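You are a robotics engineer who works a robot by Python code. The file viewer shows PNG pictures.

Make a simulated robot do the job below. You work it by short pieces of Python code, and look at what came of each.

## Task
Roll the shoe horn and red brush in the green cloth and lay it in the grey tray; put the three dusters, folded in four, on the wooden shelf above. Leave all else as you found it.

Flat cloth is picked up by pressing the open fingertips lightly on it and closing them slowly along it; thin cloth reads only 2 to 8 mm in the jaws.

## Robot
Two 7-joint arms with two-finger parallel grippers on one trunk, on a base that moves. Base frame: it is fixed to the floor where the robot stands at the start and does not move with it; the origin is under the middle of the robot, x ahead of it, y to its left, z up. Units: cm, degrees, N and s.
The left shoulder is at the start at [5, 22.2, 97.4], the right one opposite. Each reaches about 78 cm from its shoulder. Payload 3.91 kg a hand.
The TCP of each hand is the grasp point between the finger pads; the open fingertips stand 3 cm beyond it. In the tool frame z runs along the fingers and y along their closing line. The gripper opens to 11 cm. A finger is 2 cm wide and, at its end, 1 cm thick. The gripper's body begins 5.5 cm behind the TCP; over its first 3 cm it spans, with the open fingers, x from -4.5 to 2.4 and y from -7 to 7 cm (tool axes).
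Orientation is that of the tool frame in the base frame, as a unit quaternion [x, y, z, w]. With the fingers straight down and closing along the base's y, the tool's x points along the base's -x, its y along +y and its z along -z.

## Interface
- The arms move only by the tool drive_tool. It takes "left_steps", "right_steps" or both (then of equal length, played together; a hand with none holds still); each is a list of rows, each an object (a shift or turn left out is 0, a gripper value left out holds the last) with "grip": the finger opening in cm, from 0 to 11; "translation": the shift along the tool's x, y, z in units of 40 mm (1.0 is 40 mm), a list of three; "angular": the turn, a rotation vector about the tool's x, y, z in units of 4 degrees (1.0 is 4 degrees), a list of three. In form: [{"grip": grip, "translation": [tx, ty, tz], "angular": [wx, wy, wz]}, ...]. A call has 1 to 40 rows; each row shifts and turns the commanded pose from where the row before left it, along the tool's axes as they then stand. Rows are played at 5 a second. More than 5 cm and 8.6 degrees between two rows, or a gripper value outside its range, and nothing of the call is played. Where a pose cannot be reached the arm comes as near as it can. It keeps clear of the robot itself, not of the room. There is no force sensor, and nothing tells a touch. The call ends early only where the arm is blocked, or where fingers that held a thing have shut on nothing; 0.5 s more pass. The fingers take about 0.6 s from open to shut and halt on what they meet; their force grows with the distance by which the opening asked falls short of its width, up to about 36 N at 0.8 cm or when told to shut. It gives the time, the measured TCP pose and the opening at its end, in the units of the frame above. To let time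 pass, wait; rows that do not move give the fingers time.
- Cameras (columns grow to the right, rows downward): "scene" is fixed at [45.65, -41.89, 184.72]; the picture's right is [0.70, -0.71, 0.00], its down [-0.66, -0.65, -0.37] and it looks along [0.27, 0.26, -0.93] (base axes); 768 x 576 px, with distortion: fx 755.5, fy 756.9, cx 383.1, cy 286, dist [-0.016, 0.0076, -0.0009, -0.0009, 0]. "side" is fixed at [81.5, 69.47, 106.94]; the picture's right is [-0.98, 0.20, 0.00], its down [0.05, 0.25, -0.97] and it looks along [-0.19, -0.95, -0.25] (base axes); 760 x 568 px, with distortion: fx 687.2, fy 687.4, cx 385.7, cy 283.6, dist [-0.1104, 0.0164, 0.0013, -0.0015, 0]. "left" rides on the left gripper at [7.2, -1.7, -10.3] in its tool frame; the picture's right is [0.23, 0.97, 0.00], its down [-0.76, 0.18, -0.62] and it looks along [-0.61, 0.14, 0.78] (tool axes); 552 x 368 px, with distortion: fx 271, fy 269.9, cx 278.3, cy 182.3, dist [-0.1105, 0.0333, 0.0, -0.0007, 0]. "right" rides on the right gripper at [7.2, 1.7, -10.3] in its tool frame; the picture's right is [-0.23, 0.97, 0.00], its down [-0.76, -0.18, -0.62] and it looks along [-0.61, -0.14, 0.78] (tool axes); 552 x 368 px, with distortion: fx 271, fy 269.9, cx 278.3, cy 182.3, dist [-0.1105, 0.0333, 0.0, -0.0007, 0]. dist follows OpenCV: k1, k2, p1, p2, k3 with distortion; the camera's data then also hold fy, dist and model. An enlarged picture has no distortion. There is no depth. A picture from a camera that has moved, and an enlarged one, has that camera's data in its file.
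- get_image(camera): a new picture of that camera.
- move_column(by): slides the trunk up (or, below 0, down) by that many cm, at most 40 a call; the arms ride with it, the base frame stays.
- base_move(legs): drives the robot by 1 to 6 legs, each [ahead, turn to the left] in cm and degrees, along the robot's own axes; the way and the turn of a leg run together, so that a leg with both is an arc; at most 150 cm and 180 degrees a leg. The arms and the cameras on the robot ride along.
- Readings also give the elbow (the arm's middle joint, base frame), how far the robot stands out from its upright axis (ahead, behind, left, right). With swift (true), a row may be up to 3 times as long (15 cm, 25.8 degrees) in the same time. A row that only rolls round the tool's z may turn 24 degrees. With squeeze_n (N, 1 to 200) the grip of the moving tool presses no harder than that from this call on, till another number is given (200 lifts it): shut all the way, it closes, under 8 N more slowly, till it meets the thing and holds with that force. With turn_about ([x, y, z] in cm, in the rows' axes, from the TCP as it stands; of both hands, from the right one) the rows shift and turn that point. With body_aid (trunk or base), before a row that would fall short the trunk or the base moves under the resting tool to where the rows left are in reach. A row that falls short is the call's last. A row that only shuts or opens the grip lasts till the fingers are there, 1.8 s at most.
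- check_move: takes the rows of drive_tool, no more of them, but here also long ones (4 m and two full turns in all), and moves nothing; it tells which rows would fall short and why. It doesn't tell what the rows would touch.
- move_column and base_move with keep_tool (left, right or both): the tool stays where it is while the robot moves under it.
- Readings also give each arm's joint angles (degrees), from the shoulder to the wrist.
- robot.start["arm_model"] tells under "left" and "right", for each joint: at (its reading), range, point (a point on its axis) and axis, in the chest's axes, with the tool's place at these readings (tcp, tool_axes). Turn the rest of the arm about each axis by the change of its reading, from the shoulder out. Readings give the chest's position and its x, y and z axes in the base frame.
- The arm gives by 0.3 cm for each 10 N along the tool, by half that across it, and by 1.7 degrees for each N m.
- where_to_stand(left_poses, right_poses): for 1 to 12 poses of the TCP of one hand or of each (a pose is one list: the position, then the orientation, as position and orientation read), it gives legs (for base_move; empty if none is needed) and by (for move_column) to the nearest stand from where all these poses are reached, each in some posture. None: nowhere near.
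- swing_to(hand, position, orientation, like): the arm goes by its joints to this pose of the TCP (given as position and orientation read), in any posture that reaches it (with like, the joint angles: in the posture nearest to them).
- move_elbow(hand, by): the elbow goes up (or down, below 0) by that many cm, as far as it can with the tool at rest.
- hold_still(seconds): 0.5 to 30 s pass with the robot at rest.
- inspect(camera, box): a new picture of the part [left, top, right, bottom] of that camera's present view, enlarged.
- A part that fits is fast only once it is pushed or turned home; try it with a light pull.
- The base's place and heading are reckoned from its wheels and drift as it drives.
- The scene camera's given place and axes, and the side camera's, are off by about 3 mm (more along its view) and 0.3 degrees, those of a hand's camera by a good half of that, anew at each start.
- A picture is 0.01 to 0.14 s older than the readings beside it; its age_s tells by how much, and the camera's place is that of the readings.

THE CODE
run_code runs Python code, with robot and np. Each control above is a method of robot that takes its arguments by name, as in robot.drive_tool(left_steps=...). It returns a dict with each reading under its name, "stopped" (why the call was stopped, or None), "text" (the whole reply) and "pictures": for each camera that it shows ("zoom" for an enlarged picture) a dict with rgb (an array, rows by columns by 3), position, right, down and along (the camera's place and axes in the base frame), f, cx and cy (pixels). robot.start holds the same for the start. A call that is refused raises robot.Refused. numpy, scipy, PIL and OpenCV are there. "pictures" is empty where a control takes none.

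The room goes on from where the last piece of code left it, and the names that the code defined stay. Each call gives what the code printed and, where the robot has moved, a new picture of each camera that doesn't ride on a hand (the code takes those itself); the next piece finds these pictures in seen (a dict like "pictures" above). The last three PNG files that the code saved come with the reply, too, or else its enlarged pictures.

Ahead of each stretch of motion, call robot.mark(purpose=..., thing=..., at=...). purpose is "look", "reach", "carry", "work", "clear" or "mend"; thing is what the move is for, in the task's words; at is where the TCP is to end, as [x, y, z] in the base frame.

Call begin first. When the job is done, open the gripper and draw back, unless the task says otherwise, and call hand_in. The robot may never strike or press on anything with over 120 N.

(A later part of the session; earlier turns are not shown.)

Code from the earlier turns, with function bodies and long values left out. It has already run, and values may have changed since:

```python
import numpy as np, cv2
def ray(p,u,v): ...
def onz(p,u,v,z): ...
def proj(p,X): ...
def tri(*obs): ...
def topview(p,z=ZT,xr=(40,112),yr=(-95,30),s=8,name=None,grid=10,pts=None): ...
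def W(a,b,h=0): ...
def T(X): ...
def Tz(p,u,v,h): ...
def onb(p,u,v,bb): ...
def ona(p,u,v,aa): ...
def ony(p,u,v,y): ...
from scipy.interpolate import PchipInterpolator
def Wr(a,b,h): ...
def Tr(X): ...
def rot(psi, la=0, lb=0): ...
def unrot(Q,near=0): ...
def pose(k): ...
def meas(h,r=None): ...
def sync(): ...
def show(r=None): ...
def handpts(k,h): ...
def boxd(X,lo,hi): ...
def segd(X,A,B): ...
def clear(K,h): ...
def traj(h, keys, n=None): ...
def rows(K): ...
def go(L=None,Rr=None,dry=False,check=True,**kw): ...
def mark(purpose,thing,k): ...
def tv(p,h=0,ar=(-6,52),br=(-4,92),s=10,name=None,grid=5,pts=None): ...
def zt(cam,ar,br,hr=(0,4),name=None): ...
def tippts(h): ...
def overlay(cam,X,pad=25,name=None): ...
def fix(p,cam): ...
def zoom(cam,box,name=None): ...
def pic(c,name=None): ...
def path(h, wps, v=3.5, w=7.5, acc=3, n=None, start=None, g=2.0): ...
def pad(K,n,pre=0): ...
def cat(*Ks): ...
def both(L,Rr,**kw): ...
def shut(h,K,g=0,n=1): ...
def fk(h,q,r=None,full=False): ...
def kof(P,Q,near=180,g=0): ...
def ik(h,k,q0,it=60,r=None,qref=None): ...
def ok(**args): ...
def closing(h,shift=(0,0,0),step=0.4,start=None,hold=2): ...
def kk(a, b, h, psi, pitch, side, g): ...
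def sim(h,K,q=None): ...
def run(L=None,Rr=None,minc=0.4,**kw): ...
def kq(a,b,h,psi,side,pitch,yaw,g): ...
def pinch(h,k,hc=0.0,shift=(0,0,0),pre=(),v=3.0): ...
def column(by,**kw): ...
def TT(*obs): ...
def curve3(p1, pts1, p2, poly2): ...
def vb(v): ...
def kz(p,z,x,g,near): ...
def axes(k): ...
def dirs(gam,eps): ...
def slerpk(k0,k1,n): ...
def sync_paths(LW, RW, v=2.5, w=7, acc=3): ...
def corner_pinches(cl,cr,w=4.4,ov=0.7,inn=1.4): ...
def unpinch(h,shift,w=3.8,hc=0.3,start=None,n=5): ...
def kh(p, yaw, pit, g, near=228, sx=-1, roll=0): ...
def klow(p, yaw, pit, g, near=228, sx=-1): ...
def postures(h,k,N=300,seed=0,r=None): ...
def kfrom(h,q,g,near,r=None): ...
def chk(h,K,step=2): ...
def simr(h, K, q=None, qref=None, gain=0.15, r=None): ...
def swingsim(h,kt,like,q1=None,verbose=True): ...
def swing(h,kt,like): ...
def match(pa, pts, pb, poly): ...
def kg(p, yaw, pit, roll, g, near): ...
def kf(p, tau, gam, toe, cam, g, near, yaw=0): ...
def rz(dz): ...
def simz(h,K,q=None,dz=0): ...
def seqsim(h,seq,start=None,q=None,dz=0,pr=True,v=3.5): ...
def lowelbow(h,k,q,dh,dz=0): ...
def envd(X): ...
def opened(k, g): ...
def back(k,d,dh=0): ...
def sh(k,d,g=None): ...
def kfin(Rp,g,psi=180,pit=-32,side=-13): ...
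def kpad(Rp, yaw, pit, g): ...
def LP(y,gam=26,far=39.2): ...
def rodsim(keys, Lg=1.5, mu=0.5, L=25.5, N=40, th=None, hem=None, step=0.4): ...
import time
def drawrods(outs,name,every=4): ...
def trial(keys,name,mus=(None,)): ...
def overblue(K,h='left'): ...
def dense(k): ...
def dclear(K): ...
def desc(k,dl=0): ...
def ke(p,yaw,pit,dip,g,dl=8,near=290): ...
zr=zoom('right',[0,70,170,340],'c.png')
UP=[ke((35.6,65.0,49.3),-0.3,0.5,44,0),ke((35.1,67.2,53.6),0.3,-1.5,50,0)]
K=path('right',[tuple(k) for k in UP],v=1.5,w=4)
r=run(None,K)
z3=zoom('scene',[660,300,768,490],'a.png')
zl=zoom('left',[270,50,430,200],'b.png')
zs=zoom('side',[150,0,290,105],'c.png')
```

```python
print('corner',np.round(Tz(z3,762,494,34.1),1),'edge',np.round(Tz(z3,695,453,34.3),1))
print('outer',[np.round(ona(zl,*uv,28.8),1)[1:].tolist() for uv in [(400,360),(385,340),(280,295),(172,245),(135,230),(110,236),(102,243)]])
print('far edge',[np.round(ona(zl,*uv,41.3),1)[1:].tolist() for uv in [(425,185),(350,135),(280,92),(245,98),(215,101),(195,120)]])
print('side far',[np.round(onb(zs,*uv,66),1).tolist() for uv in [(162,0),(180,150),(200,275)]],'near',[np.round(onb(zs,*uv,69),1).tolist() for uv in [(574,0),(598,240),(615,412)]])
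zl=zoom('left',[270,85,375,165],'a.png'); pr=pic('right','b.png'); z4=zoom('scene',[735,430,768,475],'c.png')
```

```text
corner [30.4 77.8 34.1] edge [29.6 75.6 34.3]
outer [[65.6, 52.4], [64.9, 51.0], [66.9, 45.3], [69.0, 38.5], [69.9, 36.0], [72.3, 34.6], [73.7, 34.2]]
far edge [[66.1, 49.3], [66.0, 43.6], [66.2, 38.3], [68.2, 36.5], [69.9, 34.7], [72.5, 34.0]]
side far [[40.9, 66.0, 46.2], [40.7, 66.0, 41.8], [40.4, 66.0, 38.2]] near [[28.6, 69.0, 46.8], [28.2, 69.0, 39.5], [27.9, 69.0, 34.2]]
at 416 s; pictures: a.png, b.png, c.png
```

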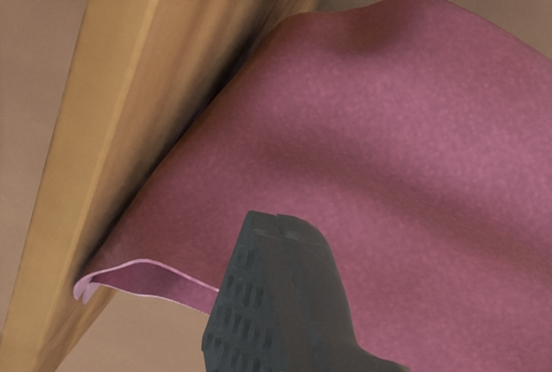

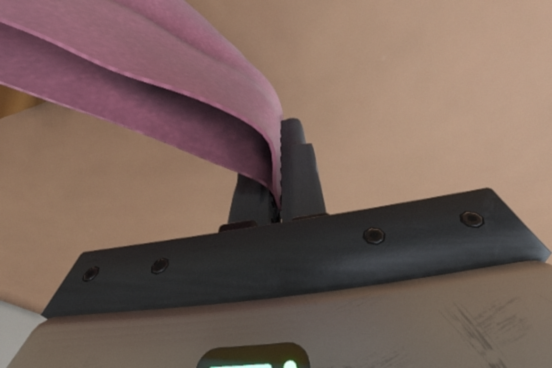

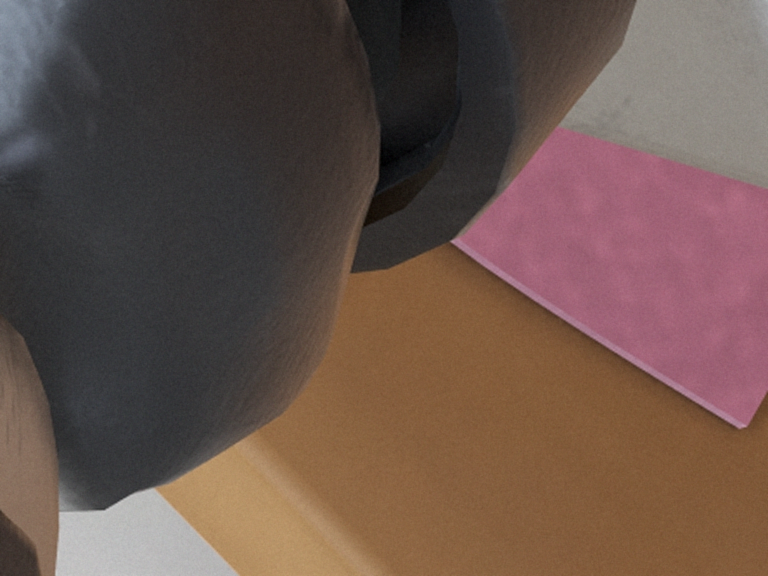

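```python
DN=[ke((35.4,65.0,53.7),0.3,-1.5,50,0),ke((35.6,63.0,52.6),0,-1.5,49,0),ke((35.7,61.3,49.8),-0.3,0,45,0),ke((35.7,60.6,46.0),-0.9,3,40,0)]
K=path('right',[tuple(k) for k in DN],v=1.3,w=4)
print(np.round(sim('right',K)[::3]).astype(int))
mark('work','pink duster',K[-1])
r=run(None,K); show(); print(r['right_gripper_width'])
z3=zoom('scene',[660,300,768,490],'a.png'); zl=zoom('left',[270,20,430,180],'b.png'); pr=pic('right','c.png')
```

```text
[[  97   52  -59   92 -133   55 -101    0   -5   84   38   13   69   55]
 [  98   49  -60   92 -135   57  -99    0   -4   83   38   14   67   55]
 [  95   47  -60   95 -140   58  -92    0   -3   82   38   14   64   53]
 [  91   47  -60   98 -143   58  -84    0   -2   82   36   14   63   51]
 [  89   47  -60   99 -143   58  -81    0   -3   82   35   14   63   49]]
right rows 12 max step [1.3 2. ] {}
left tip [ 15.07  49.05  37.98 250.29 -54.82 -35.46   3.89] j [105.8, 17.0, -77.5, 118.8, 49.1, -77.0, -1.2] elb [ 3.88 10.23 42.8 ]
right tip [ 35.75  60.63  46.26 316.43 -81.55   9.98   0.31] j [88.6, 46.9, -59.3, 99.2, -143.2, 57.7, -81.7] elb [-2.53 82.01 35.  ]
clock 419.1 stopped None chest [-29.05  39.19  34.52]
0.31
at 419 s; pictures: scene, side, a.png, b.png, c.png
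```

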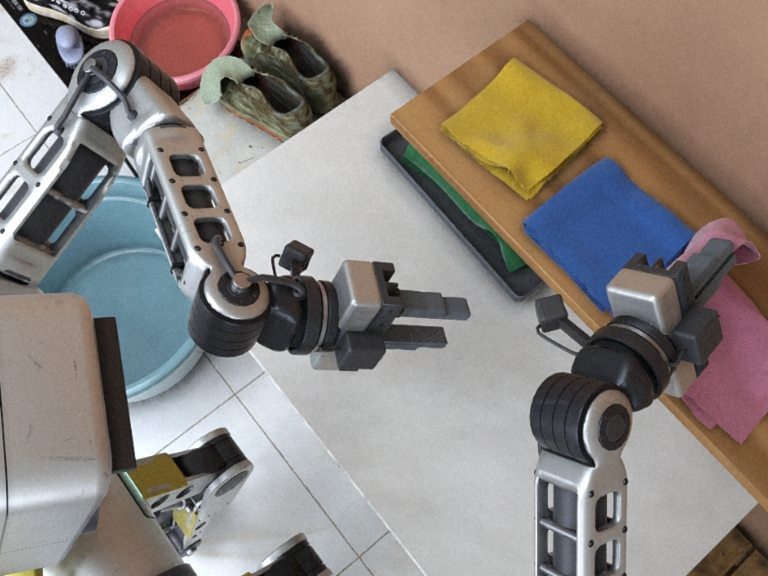

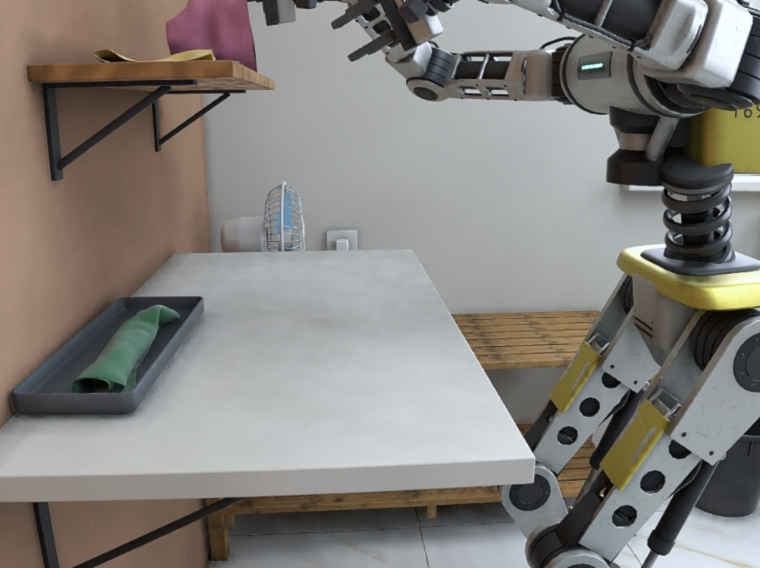

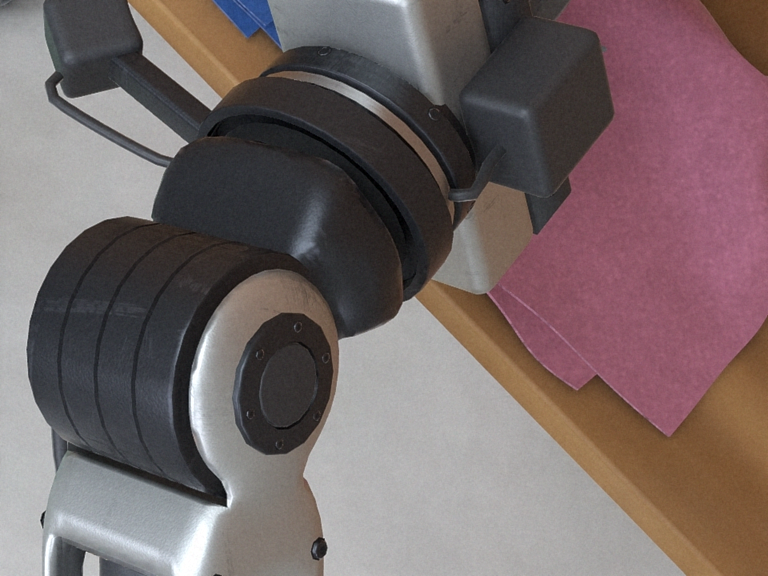

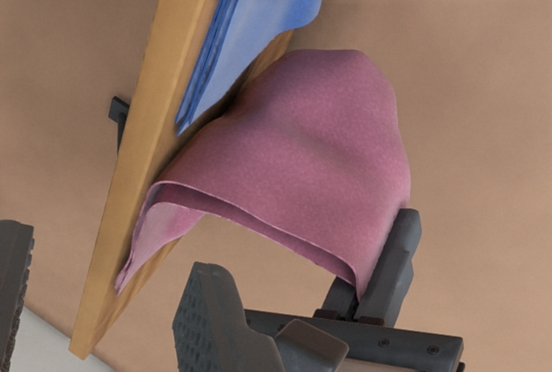

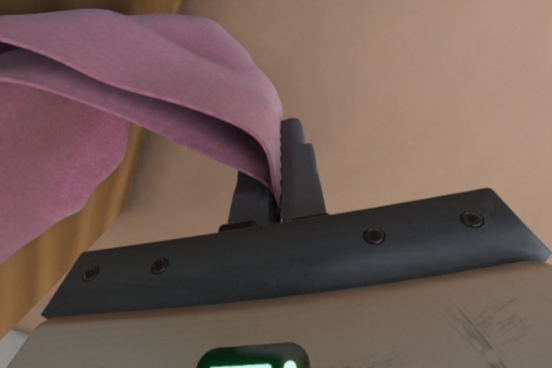

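```python
print('top corner',np.round(Tz(z3,669,436,34.2),1),'bottom corner',np.round(Tz(z3,577,390,34),1),'edge',[np.round(Tz(z3,*uv,34.2),1).tolist() for uv in [(495,288),(600,378),(690,410),(730,362),(766,325),(766,75),(700,0)]])
z4=zoom('scene',[680,210,768,460],'a.png')
tv(z4,34.1,(24,48),(56,80),32,'b.png',2)
zl=zoom('left',[275,75,365,165],'c.png')
```

```text
top corner [29.5 74.7 34.2] bottom corner [28.4 71.9 34. ] edge [[28.8, 68.0, 34.2], [29.2, 72.1, 34.2], [30.6, 74.6, 34.2], [32.8, 74.4, 34.2], [34.6, 74.3, 34.2], [41.3, 68.8, 34.2], [41.6, 65.6, 34.2]]
at 419 s; pictures: a.png, b.png, c.png
```

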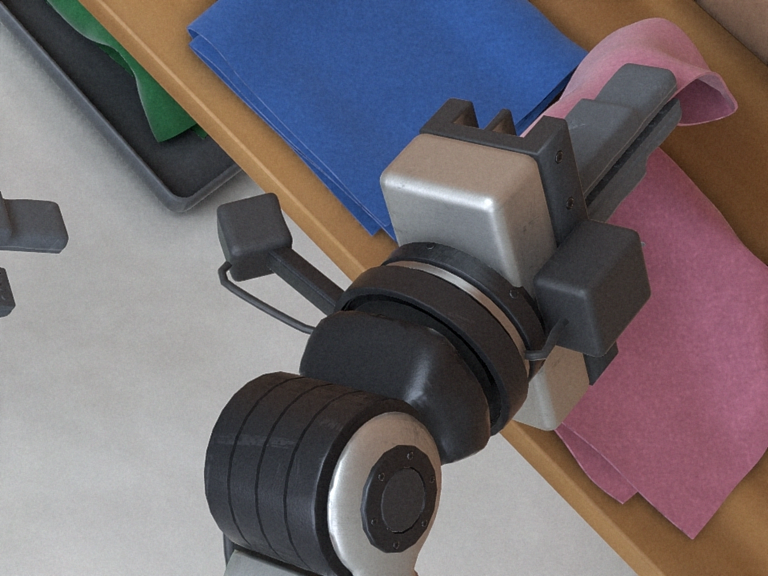

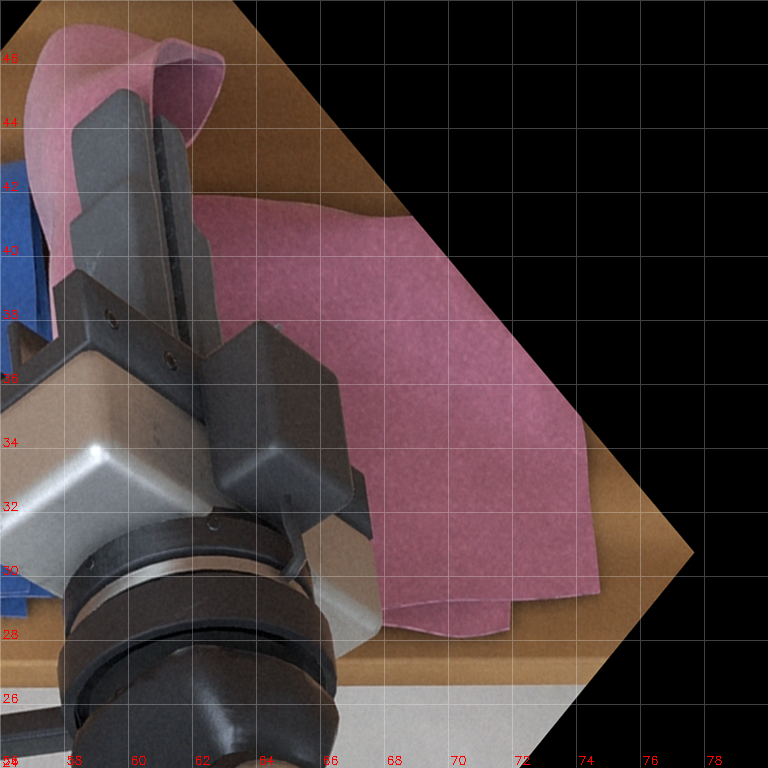

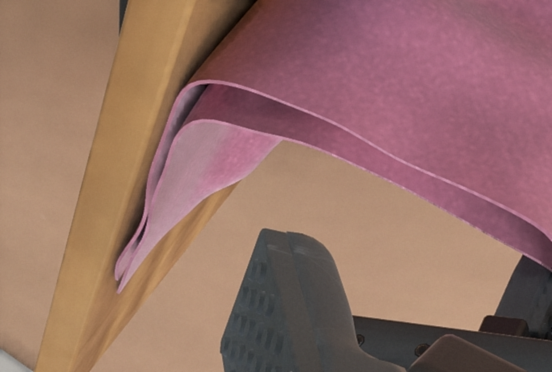

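```python
FB=[ke((35.9,63.2,44.6),-1,5,37,0),ke((36.3,66.0,42.6),-1.5,8,30,0),ke((36.9,69,40.6),-1,12.5,19,0),ke((37.3,71.7,39.3),-1,16,10,0)]
K=path('right',[tuple(k) for k in FB],v=1.4,w=5)
print(dclear(K)[-4:])
mark('work','pink duster',K[-1])
r=run(None,K); show(); print(r['right_gripper_width'])
z3=zoom('scene',[660,230,768,470],'a.png'); zl=zoom('left',[270,20,430,180],'b.png'); pr=pic('right','c.png')
```

```text
[(5.15, 3.12), (4.73, 2.86), (4.5, 2.73), (4.43, 2.7)]
right rows 13 max step [1.3 4.6] {'shelf': (2.8, 13), 'strut': (5.9, 13)}
left tip [ 15.07  49.05  37.97 250.29 -54.82 -35.46   3.89] j [106.0, 17.0, -77.3, 118.6, 49.5, -77.0, -1.4] elb [ 3.78 10.24 42.7 ]
right tip [ 37.37  71.68  39.62 287.2  -72.02  11.74   0.31] j [81.4, 57.4, -54.8, 89.2, -120.9, 48.5, -74.6] elb [-6.75 85.61 32.8 ]
clock 422.2 stopped None chest [-29.05  39.18  34.32]
0.31
at 422 s; pictures: scene, side, a.png, b.png, c.png
```

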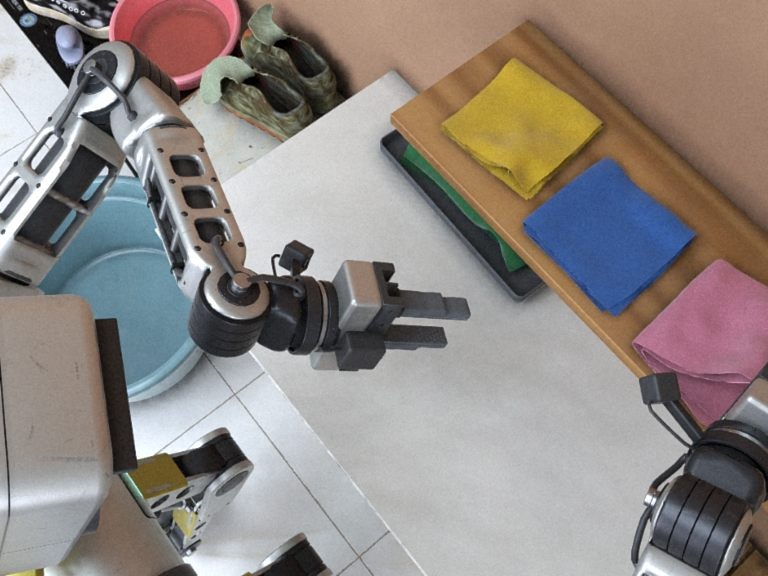

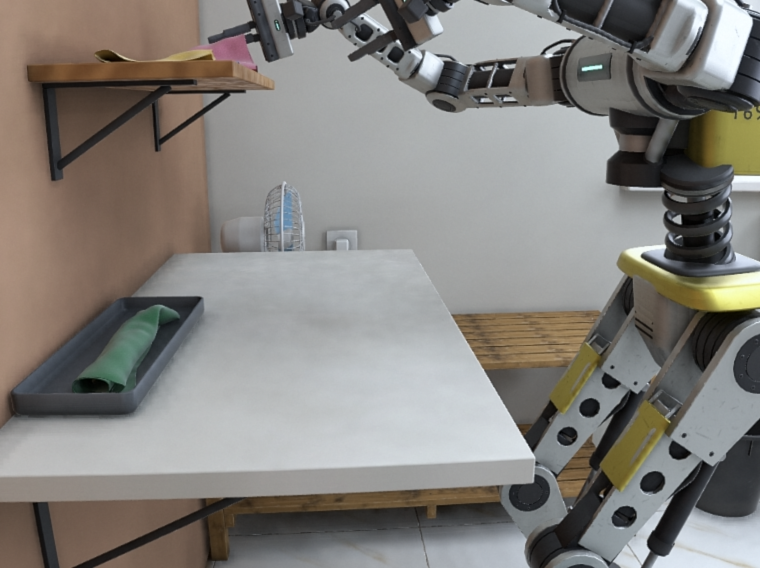

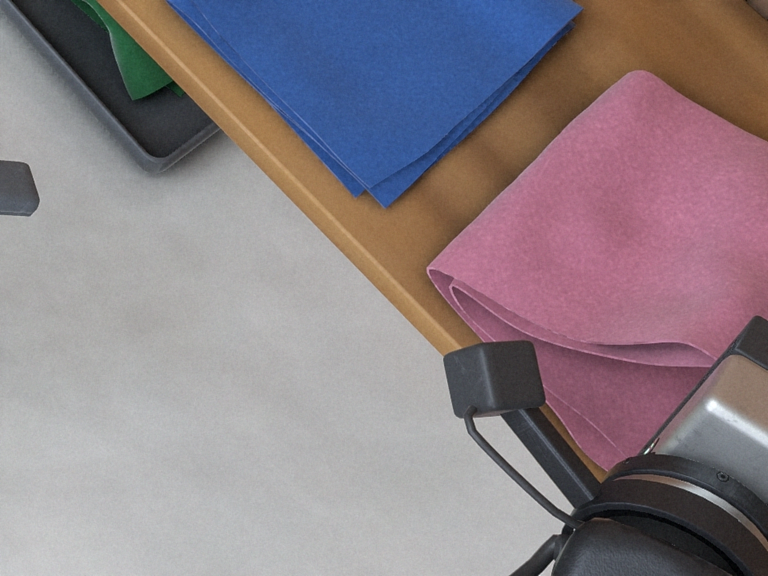

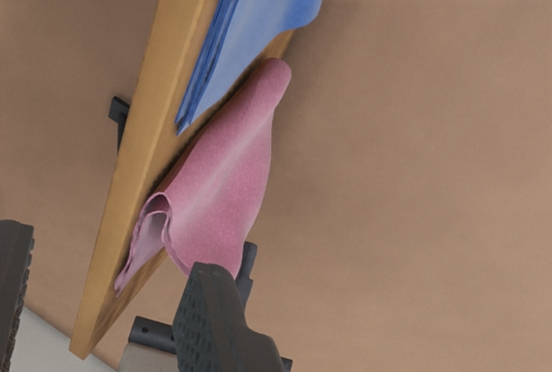

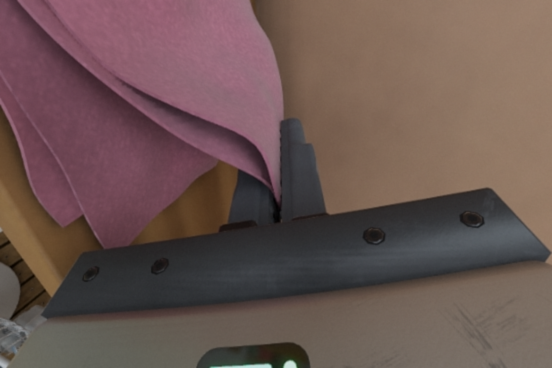

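```python
zs=zoom('side',[160,10,280,100],'a.png'); zr=zoom('right',[130,0,340,200],'b.png'); tv(z3,34.8,(24,48),(56,80),32,'c.png',2)
print('top corner',np.round(Tz(pr,104,250,34.2),1),'bottom',np.round(Tz(pr,62,227,34),1),'end edge',[np.round(Tz(pr,*uv,34.2),1).tolist() for uv in [(135,240),(180,200),(220,163)]])
```

```text
top corner [29.2 74.3 34.2] bottom [28.2 72.3 34. ] end edge [[30.8, 75.0, 34.2], [34.6, 75.1, 34.2], [39.6, 75.0, 34.2]]
at 422 s; pictures: a.png, b.png, c.png
```

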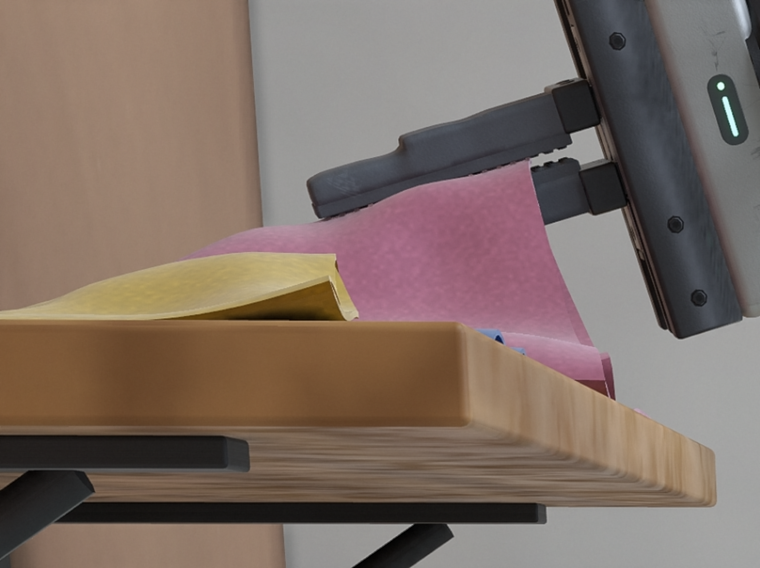

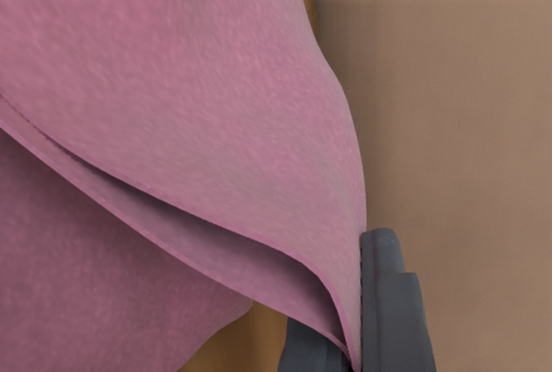

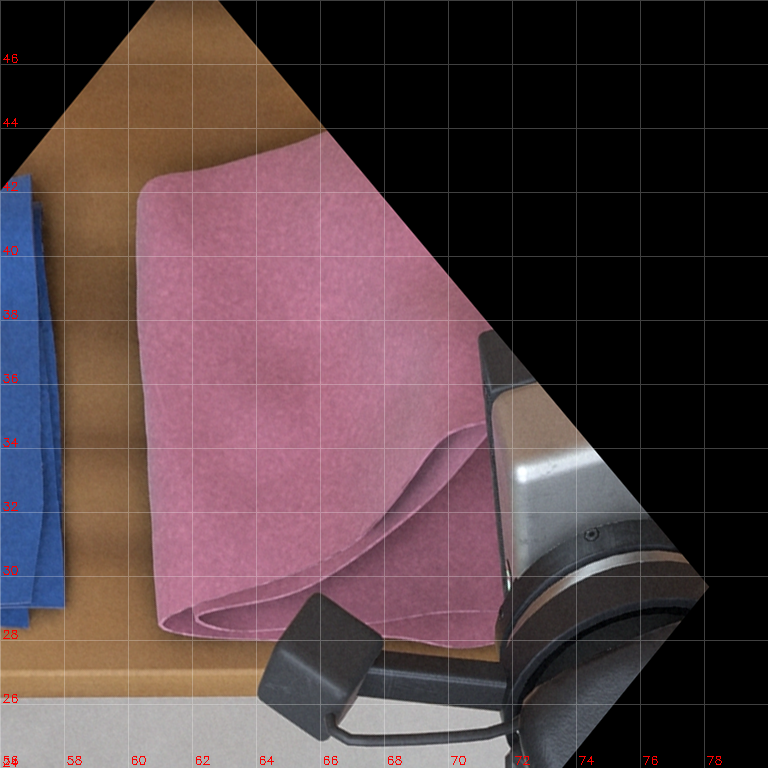

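```python
FB=[ke((36.8,72.4,38.1),-1,16.5,7,0),ke((35.7,72.9,36.7),-1,15,4,0),ke((35.15,73.1,35.85),-1,13.2,3,0)]
K=path('right',[tuple(k) for k in FB],v=0.9,w=4,acc=2)
print(dclear(K))
mark('work','pink duster',K[-1])
r=run(None,K,minc=0.2); show(); print(r['right_gripper_width'])
z3=zoom('scene',[660,230,768,470],'a.png'); zl=zoom('left',[270,40,410,180],'b.png'); pr=pic('right','c.png')
```

```text
[(4.43, 2.7), (4.27, 2.55), (3.82, 2.13), (3.24, 1.61), (2.71, 1.16), (2.18, 0.62), (1.63, 0.66), (1.2, 0.75), (1.06, 0.81)]
right rows 8 max step [0.8 1.4] {'shelf': (0.6, 6), 'strut': (3.6, 8)}
left tip [ 15.07  49.05  37.98 250.29 -54.82 -35.46   3.89] j [106.0, 17.0, -77.3, 118.6, 49.5, -77.0, -1.4] elb [ 3.78 10.24 42.7 ]
right tip [ 35.22  73.11  36.11 280.64 -75.66  12.55   0.31] j [71.4, 65.0, -52.7, 97.4, -126.0, 39.2, -62.1] elb [-10.53  87.76  31.  ]
clock 424.3 stopped None chest [-29.05  39.19  34.32]
0.31
at 424 s; pictures: scene, side, a.png, b.png, c.png
```

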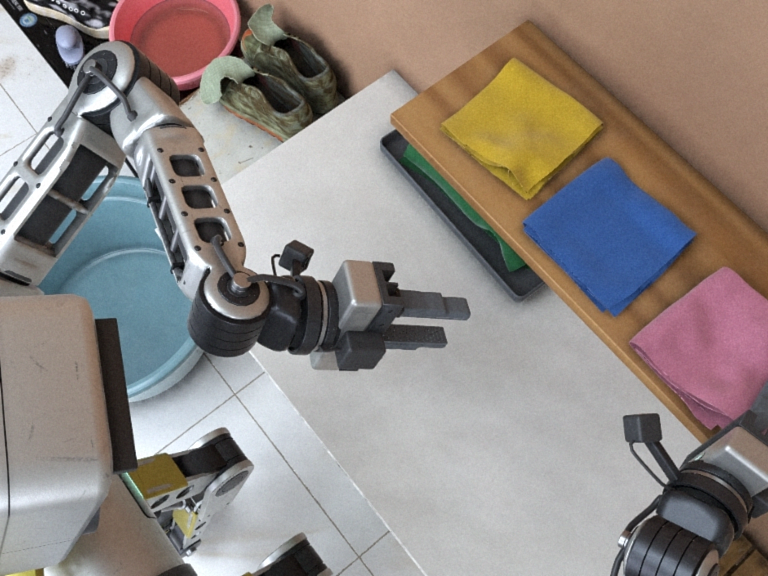

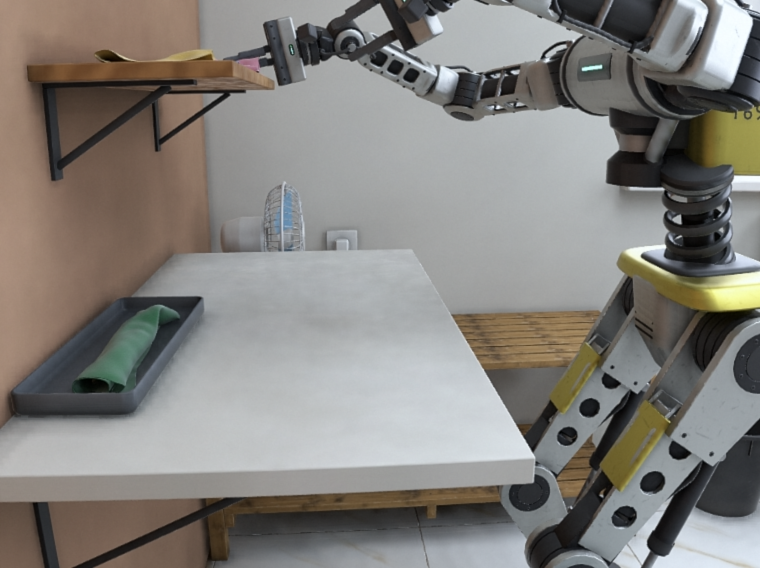

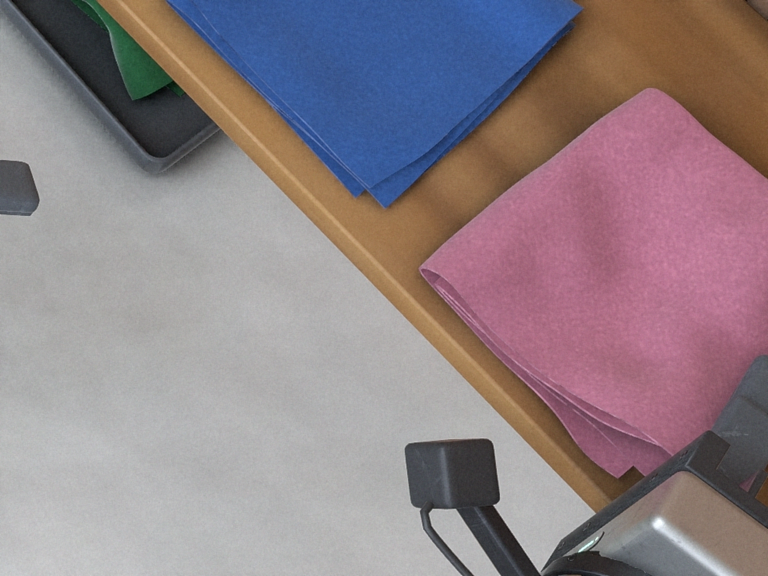

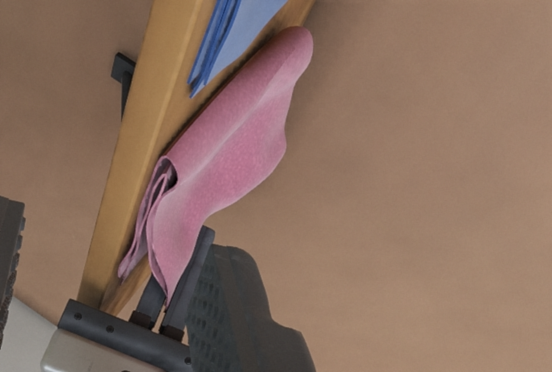

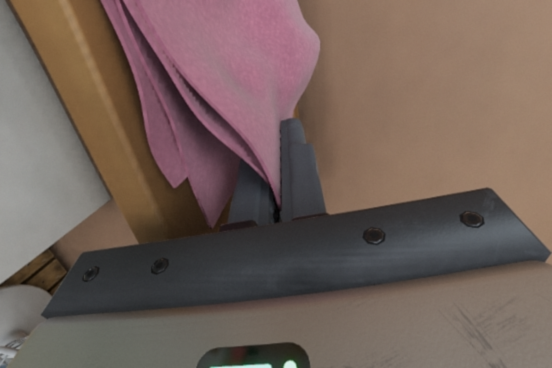

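```python
print('hump',TT((pr,320,45),(zl,286,147)))
print('R far edge',[np.round(ona(pr,*uv,41.5),1)[1:].tolist() for uv in [(297,0),(305,22),(320,42),(316,65),(305,90),(295,112)]])
print('L far edge',[np.round(ona(zl,*uv,41.5),1)[1:].tolist() for uv in [(285,28),(310,35),(310,60),(293,85),(286,120),(286,150),(268,178),(235,203),(210,215)]])
zr=zoom('right',[230,0,370,140],'a.png'); zs=zoom('side',[160,20,280,100],'b.png'); zl2=zoom('left',[300,40,380,140],'c.png')
```

```text
hump (array([41.87, 69.16, 37.99]), [0.12, 0.12])
R far edge [[66.2, 37.0], [67.6, 37.3], [68.9, 38.2], [70.4, 37.7], [72.0, 36.7], [73.6, 35.8]]
L far edge [[61.9, 34.5], [61.4, 35.9], [62.7, 36.5], [64.6, 36.4], [67.0, 37.0], [69.0, 38.0], [72.0, 37.9], [75.9, 36.8], [78.6, 35.6]]
at 424 s; pictures: a.png, b.png, c.png
```

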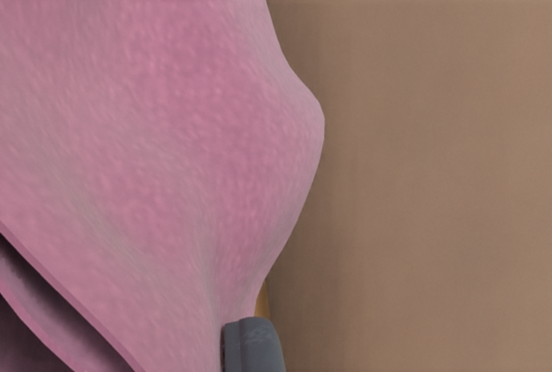

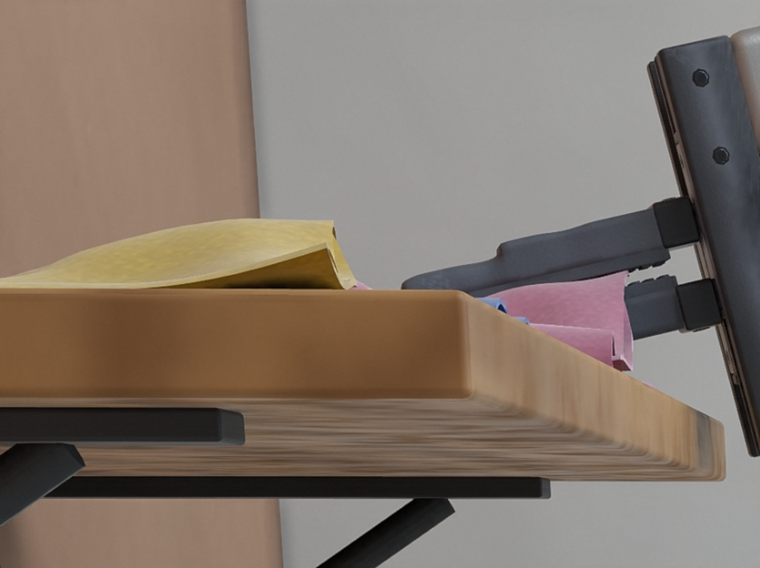

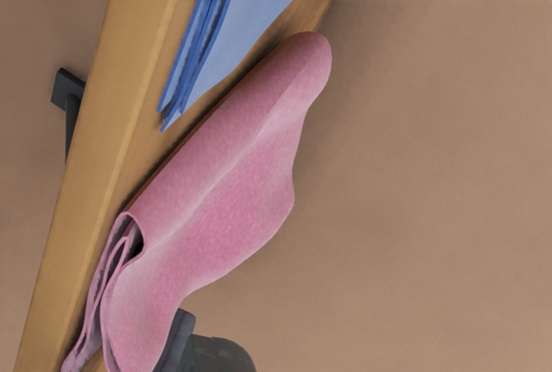

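```python
class Cloth:
    def __init__(s,Lg=1.7,mu=0.4,muc=0.6,edge=3.0,ks=0.15,NU=16,NV=31,Wd=12.9,L=26.0):
        s.NU,s.NV=NU,NV;s.du=Wd/(NU-1);s.dv=L/(NV-1);s.B=Lg**3*981;s.k=8e5;s.ks=ks;s.edge=edge
        s.U,s.V=np.meshgrid(np.arange(NU)*s.du,np.arange(NV)*s.dv,indexing='ij')  # U from near edge, V from held end
        m=np.ones((NU,NV));m[[0,-1]]*=.5;m[:,[0,-1]]*=.5;s.m=m*s.du*s.dv
        s.hold=(s.U<6.2)&(s.V<1.8);s.top=s.V<12.0;s.floor=np.where(s.top,34.45,34.0);s.mu=np.where(s.top,muc,mu)
        s.v=np.zeros((NU,NV,3))
    def frame(s,q):
        y,t,d=np.radians(q[3:6]);e=np.array([np.cos(t)*np.cos(y),np.cos(t)*np.sin(y),-np.sin(t)]);l=np.array([np.sin(y),-np.cos(y),0]);u=np.array([np.sin(t)*np.cos(y),np.sin(t)*np.sin(y),np.cos(t)])
        return q[:3]+(s.U[...,None]-6.1)*e+(s.V[...,None]-1.0)*(l*np.cos(d)-u*np.sin(d))
    def force(s,x):
        F=np.zeros_like(x);du,dv=s.du,s.dv;A=du*dv
        xu=(x[1:]-x[:-1]);l=np.sqrt((xu**2).sum(-1,keepdims=True));f=s.k*dv*(l/du-1)*xu/l;F[:-1]+=f;F[1:]-=f
        xv=(x[:,1:]-x[:,:-1]);l=np.sqrt((xv**2).sum(-1,keepdims=True));f=s.k*du*(l/dv-1)*xv/l;F[:,:-1]+=f;F[:,1:]-=f
        a=(xu[:,1:]+xu[:,:-1])/(2*du);b=(xv[1:]+xv[:-1])/(2*dv);g=s.k*s.ks*A*(a*b).sum(-1,keepdims=True);fa=g*b/(2*du);fb=g*a/(2*dv)
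        F[1:,1:]-=fa+fb;F[:-1,:-1]+=fa+fb;F[1:,:-1]-=fa-fb;F[:-1,1:]+=fa-fb
        c=(xu[1:]-xu[:-1])*(s.B*A/du**4);F[2:]-=c;F[:-2]-=c;F[1:-1]+=2*c
        c=(xv[:,1:]-xv[:,:-1])*(s.B*A/dv**4);c[-1]*=0.5+s.edge/du;c[0]*=0.5;F[:,2:]-=c;F[:,:-2]-=c;F[:,1:-1]+=2*c
        c=(xu[:,1:]-xu[:,:-1])*(2*s.B/A*0.7);F[1:,1:]-=c;F[:-1,:-1]-=c;F[1:,:-1]+=c;F[:-1,1:]+=c
        return F
    def play(s,keys,dt=3e-4,damp=6,free=False):
        # keys: (a,b,h,yaw,pit,dip,seconds)
        Q=np.array([s.q]+[k[:6] for k in keys],float);t=np.concatenate([[0],np.cumsum([k[6] for k in keys])]);f=PchipInterpolator(t,Q);n=int(t[-1]/dt);x,v=s.x,s.v;im=1/s.m[...,None]
        for i in range(n):
            if i%20==0 and not free:
                H0=s.frame(f(i*dt))[s.hold];H1=s.frame(f(min(t[-1],(i+20)*dt)))[s.hold]
            v+=dt*(s.force(x)*im-damp*v);v[...,2]-=981*dt
            vn=np.maximum((s.floor-x[...,2])/dt-v[...,2],0);vn=np.minimum(vn,np.maximum(-v[...,2],0)+2);v[...,2]+=vn
            sp=np.hypot(v[...,0],v[...,1])+1e-9;v[...,:2]*=np.maximum(0,1-s.mu*vn/sp)[...,None]
            if not free: v[s.hold]=(H0+(H1-H0)*((i%20+1)/20)-x[s.hold])/dt
            x+=dt*v
        s.q=Q[-1]
    def rep(s):
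        E=s.x[-1,:16];i=E[:,2].argmax();return 'corner %s hump %s end %s %s loop %.1f'%(s.x[-1,0].round(1),E[i].round(1),s.x[0,-1,:2].round(1),s.x[-1,-1,:2].round(1),s.x[...,1].min())
import copy
def start(**kw):
    c=Cloth(**kw);c.q=np.array([35.4,73.,61.,0.6,0,88]);c.x=c.frame(c.q).copy()
    c.play([(35.4,73,60.3,0.6,0,50,0.6),(35.4,73,60.3,0.6,0,50,0.3),(35.3,69,56.5,0.3,-1.5,50,0.6),(35.4,65.0,53.7,0.3,-1.5,50,0.5),(35.6,63.0,52.6,0,-1.5,49,0.35),(35.7,61.3,49.8,-0.3,0,45,0.5),(35.7,60.6,46.0,-0.9,3,40,0.7)]);print('  laid',c.rep())
    c.play([(35.9,63.2,44.6,-1,5,37,0.6),(36.3,66.0,42.6,-1.5,8,30,0.5),(36.9,69,40.6,-1,12.5,19,0.5),(37.3,71.7,39.3,-1,16,10,0.7),(37.3,71.7,39.3,-1,16,10,0.2)]);print('  over',c.rep())
    c.play([(36.8,72.4,38.1,-1,16.5,7,0.5),(35.7,72.9,36.7,-1,15,4,0.45),(35.15,73.1,35.85,-1,13.2,3,0.45),(35.15,73.1,35.85,-1,13.2,3,0.2)]);print('  down',c.rep())
    return c
t=time.time();CS={}
for key in [(1.5,0.6),(1.9,0.6)]:
    print(key);CS[key]=start(Lg=key[0],muc=key[1]);print(time.time()-t)
```

```text
(1.5, 0.6)
  laid corner [35.7 64.8 40.7] hump [35.7 64.8 40.7] end [27.8 71.4] [40.7 71.6] loop 57.5
  over corner [41.9 73.4 34.4] hump [41.3 61.5 35.5] end [27.8 71.4] [40.7 71.6] loop 60.0
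  down corner [41.8 74.3 34.4] hump [41.  61.4 35.5] end [27.8 71.4] [40.7 71.6] loop 60.2
4.465014934539795
(1.9, 0.6)
  laid corner [39.2 65.  42.1] hump [39.2 65.  42.1] end [26.8 71.8] [39.7 72.2] loop 57.6
  over corner [42.5 73.3 35. ] hump [40.7 61.4 35.8] end [26.8 71.8] [39.7 72.2] loop 60.4
  down corner [41.8 73.7 34.4] hump [40.4 61.8 35.9] end [26.8 71.8] [39.7 72.2] loop 60.6
8.896583557128906
at 424 s; pictures: none, as the robot has not moved
```

```python
t=time.time()
for key in [(1.6,1.2,3),(1.6,1.2,10),(1.3,1.0,8),(2.0,1.2,8),(1.6,0.7,20),(1.3,1.2,25)]:
    print(key);CS[key]=start(Lg=key[0],muc=key[1],edge=key[2],mu=0.5)
print(time.time()-t)
```

```text
(1.6, 1.2, 3)
  laid corner [36.3 65.  40.9] hump [36.3 65.  40.9] end [27.7 71.7] [40.6 72.2] loop 57.8
  over corner [41.8 73.4 34.4] hump [41.3 61.5 35.6] end [27.7 71.7] [40.6 72.2] loop 60.3
  down corner [41.7 74.2 34.4] hump [41.2 62.1 35.6] end [27.7 71.7] [40.6 72.2] loop 60.6
(1.6, 1.2, 10)
  laid corner [37.7 65.1 41.3] hump [37.7 65.1 41.3] end [27.8 71.7] [40.7 72.1] loop 57.7
  over corner [41.8 73.3 34.4] hump [41.3 61.6 36. ] end [27.8 71.7] [40.7 72.1] loop 60.4
  down corner [41.8 74.3 34.4] hump [41.  62.3 36.1] end [27.8 71.7] [40.7 72.1] loop 60.5
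(1.3, 1.0, 8)
  laid corner [34.8 64.5 40.6] hump [34.8 64.5 40.6] end [27.1 70.9] [39.9 72.4] loop 58.1
  over corner [38.6 72.9 34.4] hump [41.3 61.2 35.6] end [27.1 70.9] [39.9 72.4] loop 60.0
  down corner [38.2 73.3 34.4] hump [41.2 62.1 35.6] end [27.1 70.9] [39.9 72.4] loop 60.1
(2.0, 1.2, 8)
  laid corner [40.7 64.4 43.3] hump [40.7 64.4 43.3] end [27.5 71.6] [40.4 72.5] loop 57.9
  over corner [42.8 73.7 35.6] hump [41.5 62.8 36.3] end [27.5 71.6] [40.4 72.5] loop 60.9
  down corner [41.8 74.2 34.4] hump [41.2 63.2 36.4] end [27.5 71.6] [40.4 72.5] loop 60.6
(1.6, 0.7, 20)
  laid corner [39.4 64.8 42.1] hump [39.4 64.8 42.1] end [27.9 71.8] [40.8 72. ] loop 57.6
  over corner [42.7 73.7 35.4] hump [41.2 62.7 36.4] end [27.9 71.8] [40.8 72. ] loop 60.6
  down corner [41.8 74.3 34.4] hump [40.8 63.3 36.5] end [27.9 71.8] [40.8 72. ] loop 60.5
(1.3, 1.2, 25)
  laid corner [35.5 65.3 41. ] hump [35.5 65.3 41. ] end [27.4 71.3] [39.2 70.4] loop 58.7
  over corner [41.9 73.7 34.6] hump [41.8 64.3 36. ] end [27.4 71.3] [39.2 70.4] loop 61.2
  down corner [41.7 74.3 34.4] hump [41.5 64.  36. ] end [27.4 71.3] [39.2 70.4] loop 61.0
25.85082721710205
at 424 s; pictures: none, as the robot has not moved
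```

```python
t=time.time()
for key in [(1.3,1.0,4),(1.15,1.0,10)]:
    print(key);CS[key]=start(Lg=key[0],muc=key[1],edge=key[2],mu=0.5)
bad=[(1.3,1.0,8),(1.3,1.0,4),(1.15,1.0,10)]
def tryup(up,down=None,keys=bad):
    for key in keys:
        c=copy.deepcopy(CS[key]);c.play(up+[up[-1][:6]+(0.3,)]);s_='   up '+c.rep()
        if down: c.play(down+[down[-1][:6]+(0.2,)]);s_+='\n      dn '+c.rep()
        print(s_)
fin=(35.15,73.1,35.85,-1,13.2,3)
for up in [(36.5,71.5,41.8,0,-3,10),(36.5,71.5,41.8,0,-3,30),(36.5,71.5,41.8,10,-10,25),(36.5,72,41.8,0,-20,25),(38,72,40.5,12,-5,15)]:
    print(up);tryup([up+(1.0,)],[(36.8,72.4,38.6,2,8,8,0.7),fin+(0.8,)])
print(time.time()-t)
```

```text
(1.3, 1.0, 4)
  laid corner [34.2 64.4 40.6] hump [34.2 64.4 40.6] end [26.9 70.9] [39.6 72.8] loop 58.4
  over corner [40.  72.9 34.4] hump [41.6 61.2 35.2] end [26.9 70.9] [39.6 72.8] loop 60.4
  down corner [39.8 73.8 34.4] hump [41.4 62.2 35.2] end [26.9 70.9] [39.6 72.8] loop 60.2
(1.15, 1.0, 10)
  laid corner [34.6 64.3 40.5] hump [34.6 64.3 40.5] end [26.6 70.7] [39.5 71.7] loop 57.6
  over corner [38.5 72.8 34.4] hump [40.5 61.  35.6] end [26.6 70.7] [39.5 71.7] loop 59.7
  down corner [38.4 72.9 34.4] hump [40.6 62.3 35.8] end [26.6 70.7] [39.5 71.7] loop 60.1
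(36.5, 71.5, 41.8, 0, -3, 10)
   up corner [37.2 73.3 35.2] hump [41.4 62.1 35.6] end [27.1 70.9] [39.9 72.4] loop 61.1
      dn corner [38.4 73.7 34.4] hump [41.5 62.9 35.6] end [27.1 70.9] [39.9 72.4] loop 61.1
   up corner [37.1 73.2 35.2] hump [41.5 62.1 35.3] end [26.9 70.9] [39.6 72.8] loop 61.3
      dn corner [37.9 73.5 34.4] hump [41.6 62.9 35.3] end [26.9 70.9] [39.6 72.8] loop 61.3
   up corner [37.1 73.1 35.1] hump [40.7 61.8 35.5] end [26.6 70.7] [39.5 71.7] loop 60.6
      dn corner [38.1 73.5 34.4] hump [40.7 61.8 35.5] end [26.6 70.7] [39.5 71.7] loop 60.6
(36.5, 71.5, 41.8, 0, -3, 30)
   up corner [38.  74.  35.8] hump [38.  74.  35.8] end [27.1 70.9] [39.9 72.4] loop 61.2
      dn corner [39.1 74.1 34.4] hump [41.3 62.2 35.6] end [27.1 70.9] [39.9 72.4] loop 61.1
   up corner [37.7 73.9 35.7] hump [37.7 73.9 35.7] end [26.9 70.9] [39.6 72.8] loop 61.3
      dn corner [38.8 74.1 34.4] hump [41.5 62.2 35.4] end [26.9 70.9] [39.6 72.8] loop 61.3
   up corner [37.3 73.6 35.6] hump [37.3 73.6 35.6] end [26.6 70.7] [39.5 71.7] loop 60.7
      dn corner [38.5 73.8 34.4] hump [40.6 61.9 35.5] end [26.6 70.7] [39.5 71.7] loop 60.7
(36.5, 71.5, 41.8, 10, -10, 25)
   up corner [37.5 73.7 35.5] hump [41.6 63.  35.6] end [27.1 70.9] [39.9 72.4] loop 61.2
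      dn corner [38.3 73.4 34.4] hump [41.6 62.8 35.7] end [27.1 70.9] [39.9 72.4] loop 61.1
   up corner [37.3 74.1 35.6] hump [37.3 74.1 35.6] end [26.9 70.9] [39.6 72.8] loop 61.1
      dn corner [41.1 75.3 34.4] hump [41.4 62.3 35.3] end [26.9 70.9] [39.6 72.8] loop 60.9
   up corner [36.7 73.2 35.3] hump [40.7 61.9 35.5] end [26.6 70.7] [39.5 71.7] loop 60.7
      dn corner [37.6 73.4 34.4] hump [40.8 61.8 35.4] end [26.6 70.7] [39.5 71.7] loop 60.7
(36.5, 72, 41.8, 0, -20, 25)
   up corner [38.  74.8 35.7] hump [38.  74.8 35.7] end [27.1 70.9] [39.9 72.4] loop 61.3
      dn corner [41.3 75.2 34.4] hump [41.3 62.4 35.6] end [27.1 70.9] [39.9 72.4] loop 61.1
   up corner [39.7 75.5 36.7] hump [39.7 75.5 36.7] end [26.9 70.9] [39.6 72.8] loop 61.3
      dn corner [41.4 75.  34.4] hump [41.4 62.1 35.3] end [26.9 70.9] [39.6 72.8] loop 61.1
   up corner [37.  74.  35.4] hump [40.8 62.5 35.5] end [26.6 70.7] [39.5 71.7] loop 61.0
      dn corner [38.5 74.4 34.4] hump [40.6 62.3 35.5] end [26.6 70.7] [39.5 71.7] loop 60.9
(38, 72, 40.5, 12, -5, 15)
   up corner [38.5 73.3 34.4] hump [41.8 62.1 35.4] end [27.1 70.9] [39.9 72.4] loop 60.7
      dn corner [38.5 73.3 34.4] hump [41.9 62.9 35.9] end [27.1 70.9] [39.9 72.4] loop 60.8
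   up corner [41.9 74.5 35.4] hump [41.9 74.5 35.4] end [26.9 70.9] [39.6 72.8] loop 60.9
      dn corner [41.6 74.5 34.4] hump [41.5 62.3 35.1] end [26.9 70.9] [39.6 72.8] loop 60.7
   up corner [38.2 73.  34.4] hump [40.8 61.  35.5] end [26.6 70.7] [39.5 71.7] loop 60.3
      dn corner [38.1 72.9 34.4] hump [41.3 62.7 35.9] end [26.6 70.7] [39.5 71.7] loop 60.4
34.834827184677124
at 424 s; pictures: none, as the robot has not moved
```

```python
def tri_curve(pa,pts,pb,poly):
    poly=np.array(poly,float);P=np.vstack([np.linspace(poly[i],poly[i+1],25) for i in range(len(poly)-1)]);o=[]
    for uv in pts:
        best=min(((max(rr[1]),rr[0]) for rr in (TT((pa,*uv),(pb,*q)) for q in P)),key=lambda z:z[0]);o.append((best[1].round(1).tolist(),best[0]))
    return o
for x in tri_curve(zr,[(267,0),(280,45),(300,80),(320,105),(324,130),(312,180),(295,220),(275,255),(260,285),(254,312)],zl2,[(331,60),(325,80),(306,110),(296,150),(292,185),(294,205),(275,235),(245,260),(210,280),(186,295),(172,325),(160,360)]): print(x)
print('loop far',TT((z3,650,88),(zl,297,27)))
print('scene far edge',[np.round(ona(z3,*uv,41.5),1).tolist() for uv in [(650,88),(690,112),(730,148),(766,178)]])
tv(z3,35,(24,48),(56,80),32,'a.png',2)
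```

```text
([40.5, 66.2, 37.2], 0.0)
([41.1, 67.1, 37.3], 0.0)
([40.9, 67.9, 37.7], 0.0)
([41.0, 68.6, 38.1], 0.05)
([41.6, 69.2, 38.1], 0.05)
([44.0, 70.6, 37.3], 0.0)
([53.3, 73.3, 35.0], 0.0)
([38.2, 71.6, 37.1], 0.01)
([37.7, 72.2, 36.7], 0.01)
([37.8, 72.8, 36.5], 0.0)
loop far (array([41.67, 61.45, 35.06]), [0.09, 0.09])
scene far edge [[41.5, 61.4, 35.4], [41.5, 63.2, 36.2], [41.5, 65.4, 36.2], [41.5, 67.2, 36.4]]
at 424 s; pictures: a.png
```

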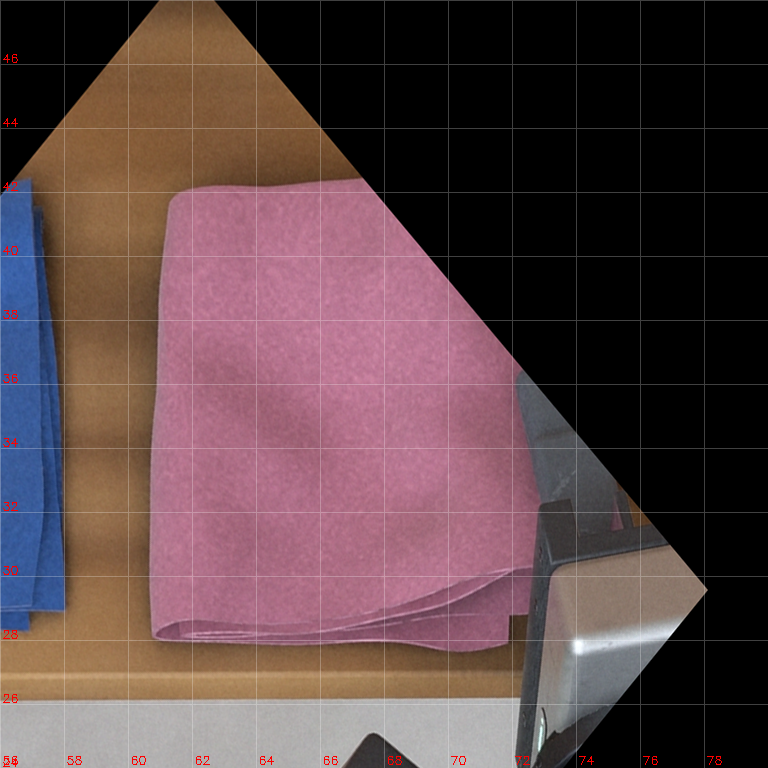

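```python
class Cloth2(Cloth):
    pin=None;kink=1.0
    def force(s,x):
        F=Cloth.force(s,x)
        if s.kink<1:  # soft spot in the far edge about 4.5 cm from the corner
            for j in (5,6):
                c=(x[-1,j+1]-2*x[-1,j]+x[-1,j-1])*(s.B*s.du*s.dv/s.dv**4)*(s.edge/s.du)*(1-s.kink);F[-1,j+1]+=c;F[-1,j-1]+=c;F[-1,j]-=2*c
        if s.pin is not None: F[-1,0]+=np.clip(1e5*(s.pin-x[-1,0]),-3e4,3e4)
        return F
PR={}
over=(37.3,71.7,39.3,-1,16,10)
for key in [(1.6,1.2,10),(2.0,1.2,8),(1.6,0.7,20)]:
  for kink in (0.0,):
    c=copy.deepcopy(CS[key]);c.__class__=Cloth2;c.kink=kink
    c.play([over+(0.6,)]);c.pin=np.array([41.,70.,34.45]);c.play([over+(0.5,),fin+(0.8,)]);c.pin=None;c.play([fin+(0.5,)]);print(key,kink,c.rep());PR[key,kink]=c
```

```text
(1.6, 1.2, 10) 0.0 corner [40.5 70.9 34.4] hump [41.3 69.6 37.5] end [27.8 71.7] [40.7 72.1] loop 60.7
(2.0, 1.2, 8) 0.0 corner [41.8 74.1 34.4] hump [41.1 63.2 36.5] end [27.5 71.6] [40.4 72.5] loop 60.6
(1.6, 0.7, 20) 0.0 corner [41.8 74.  34.4] hump [40.7 63.1 36.7] end [27.9 71.8] [40.8 72. ] loop 60.5
at 424 s; pictures: none, as the robot has not moved
```

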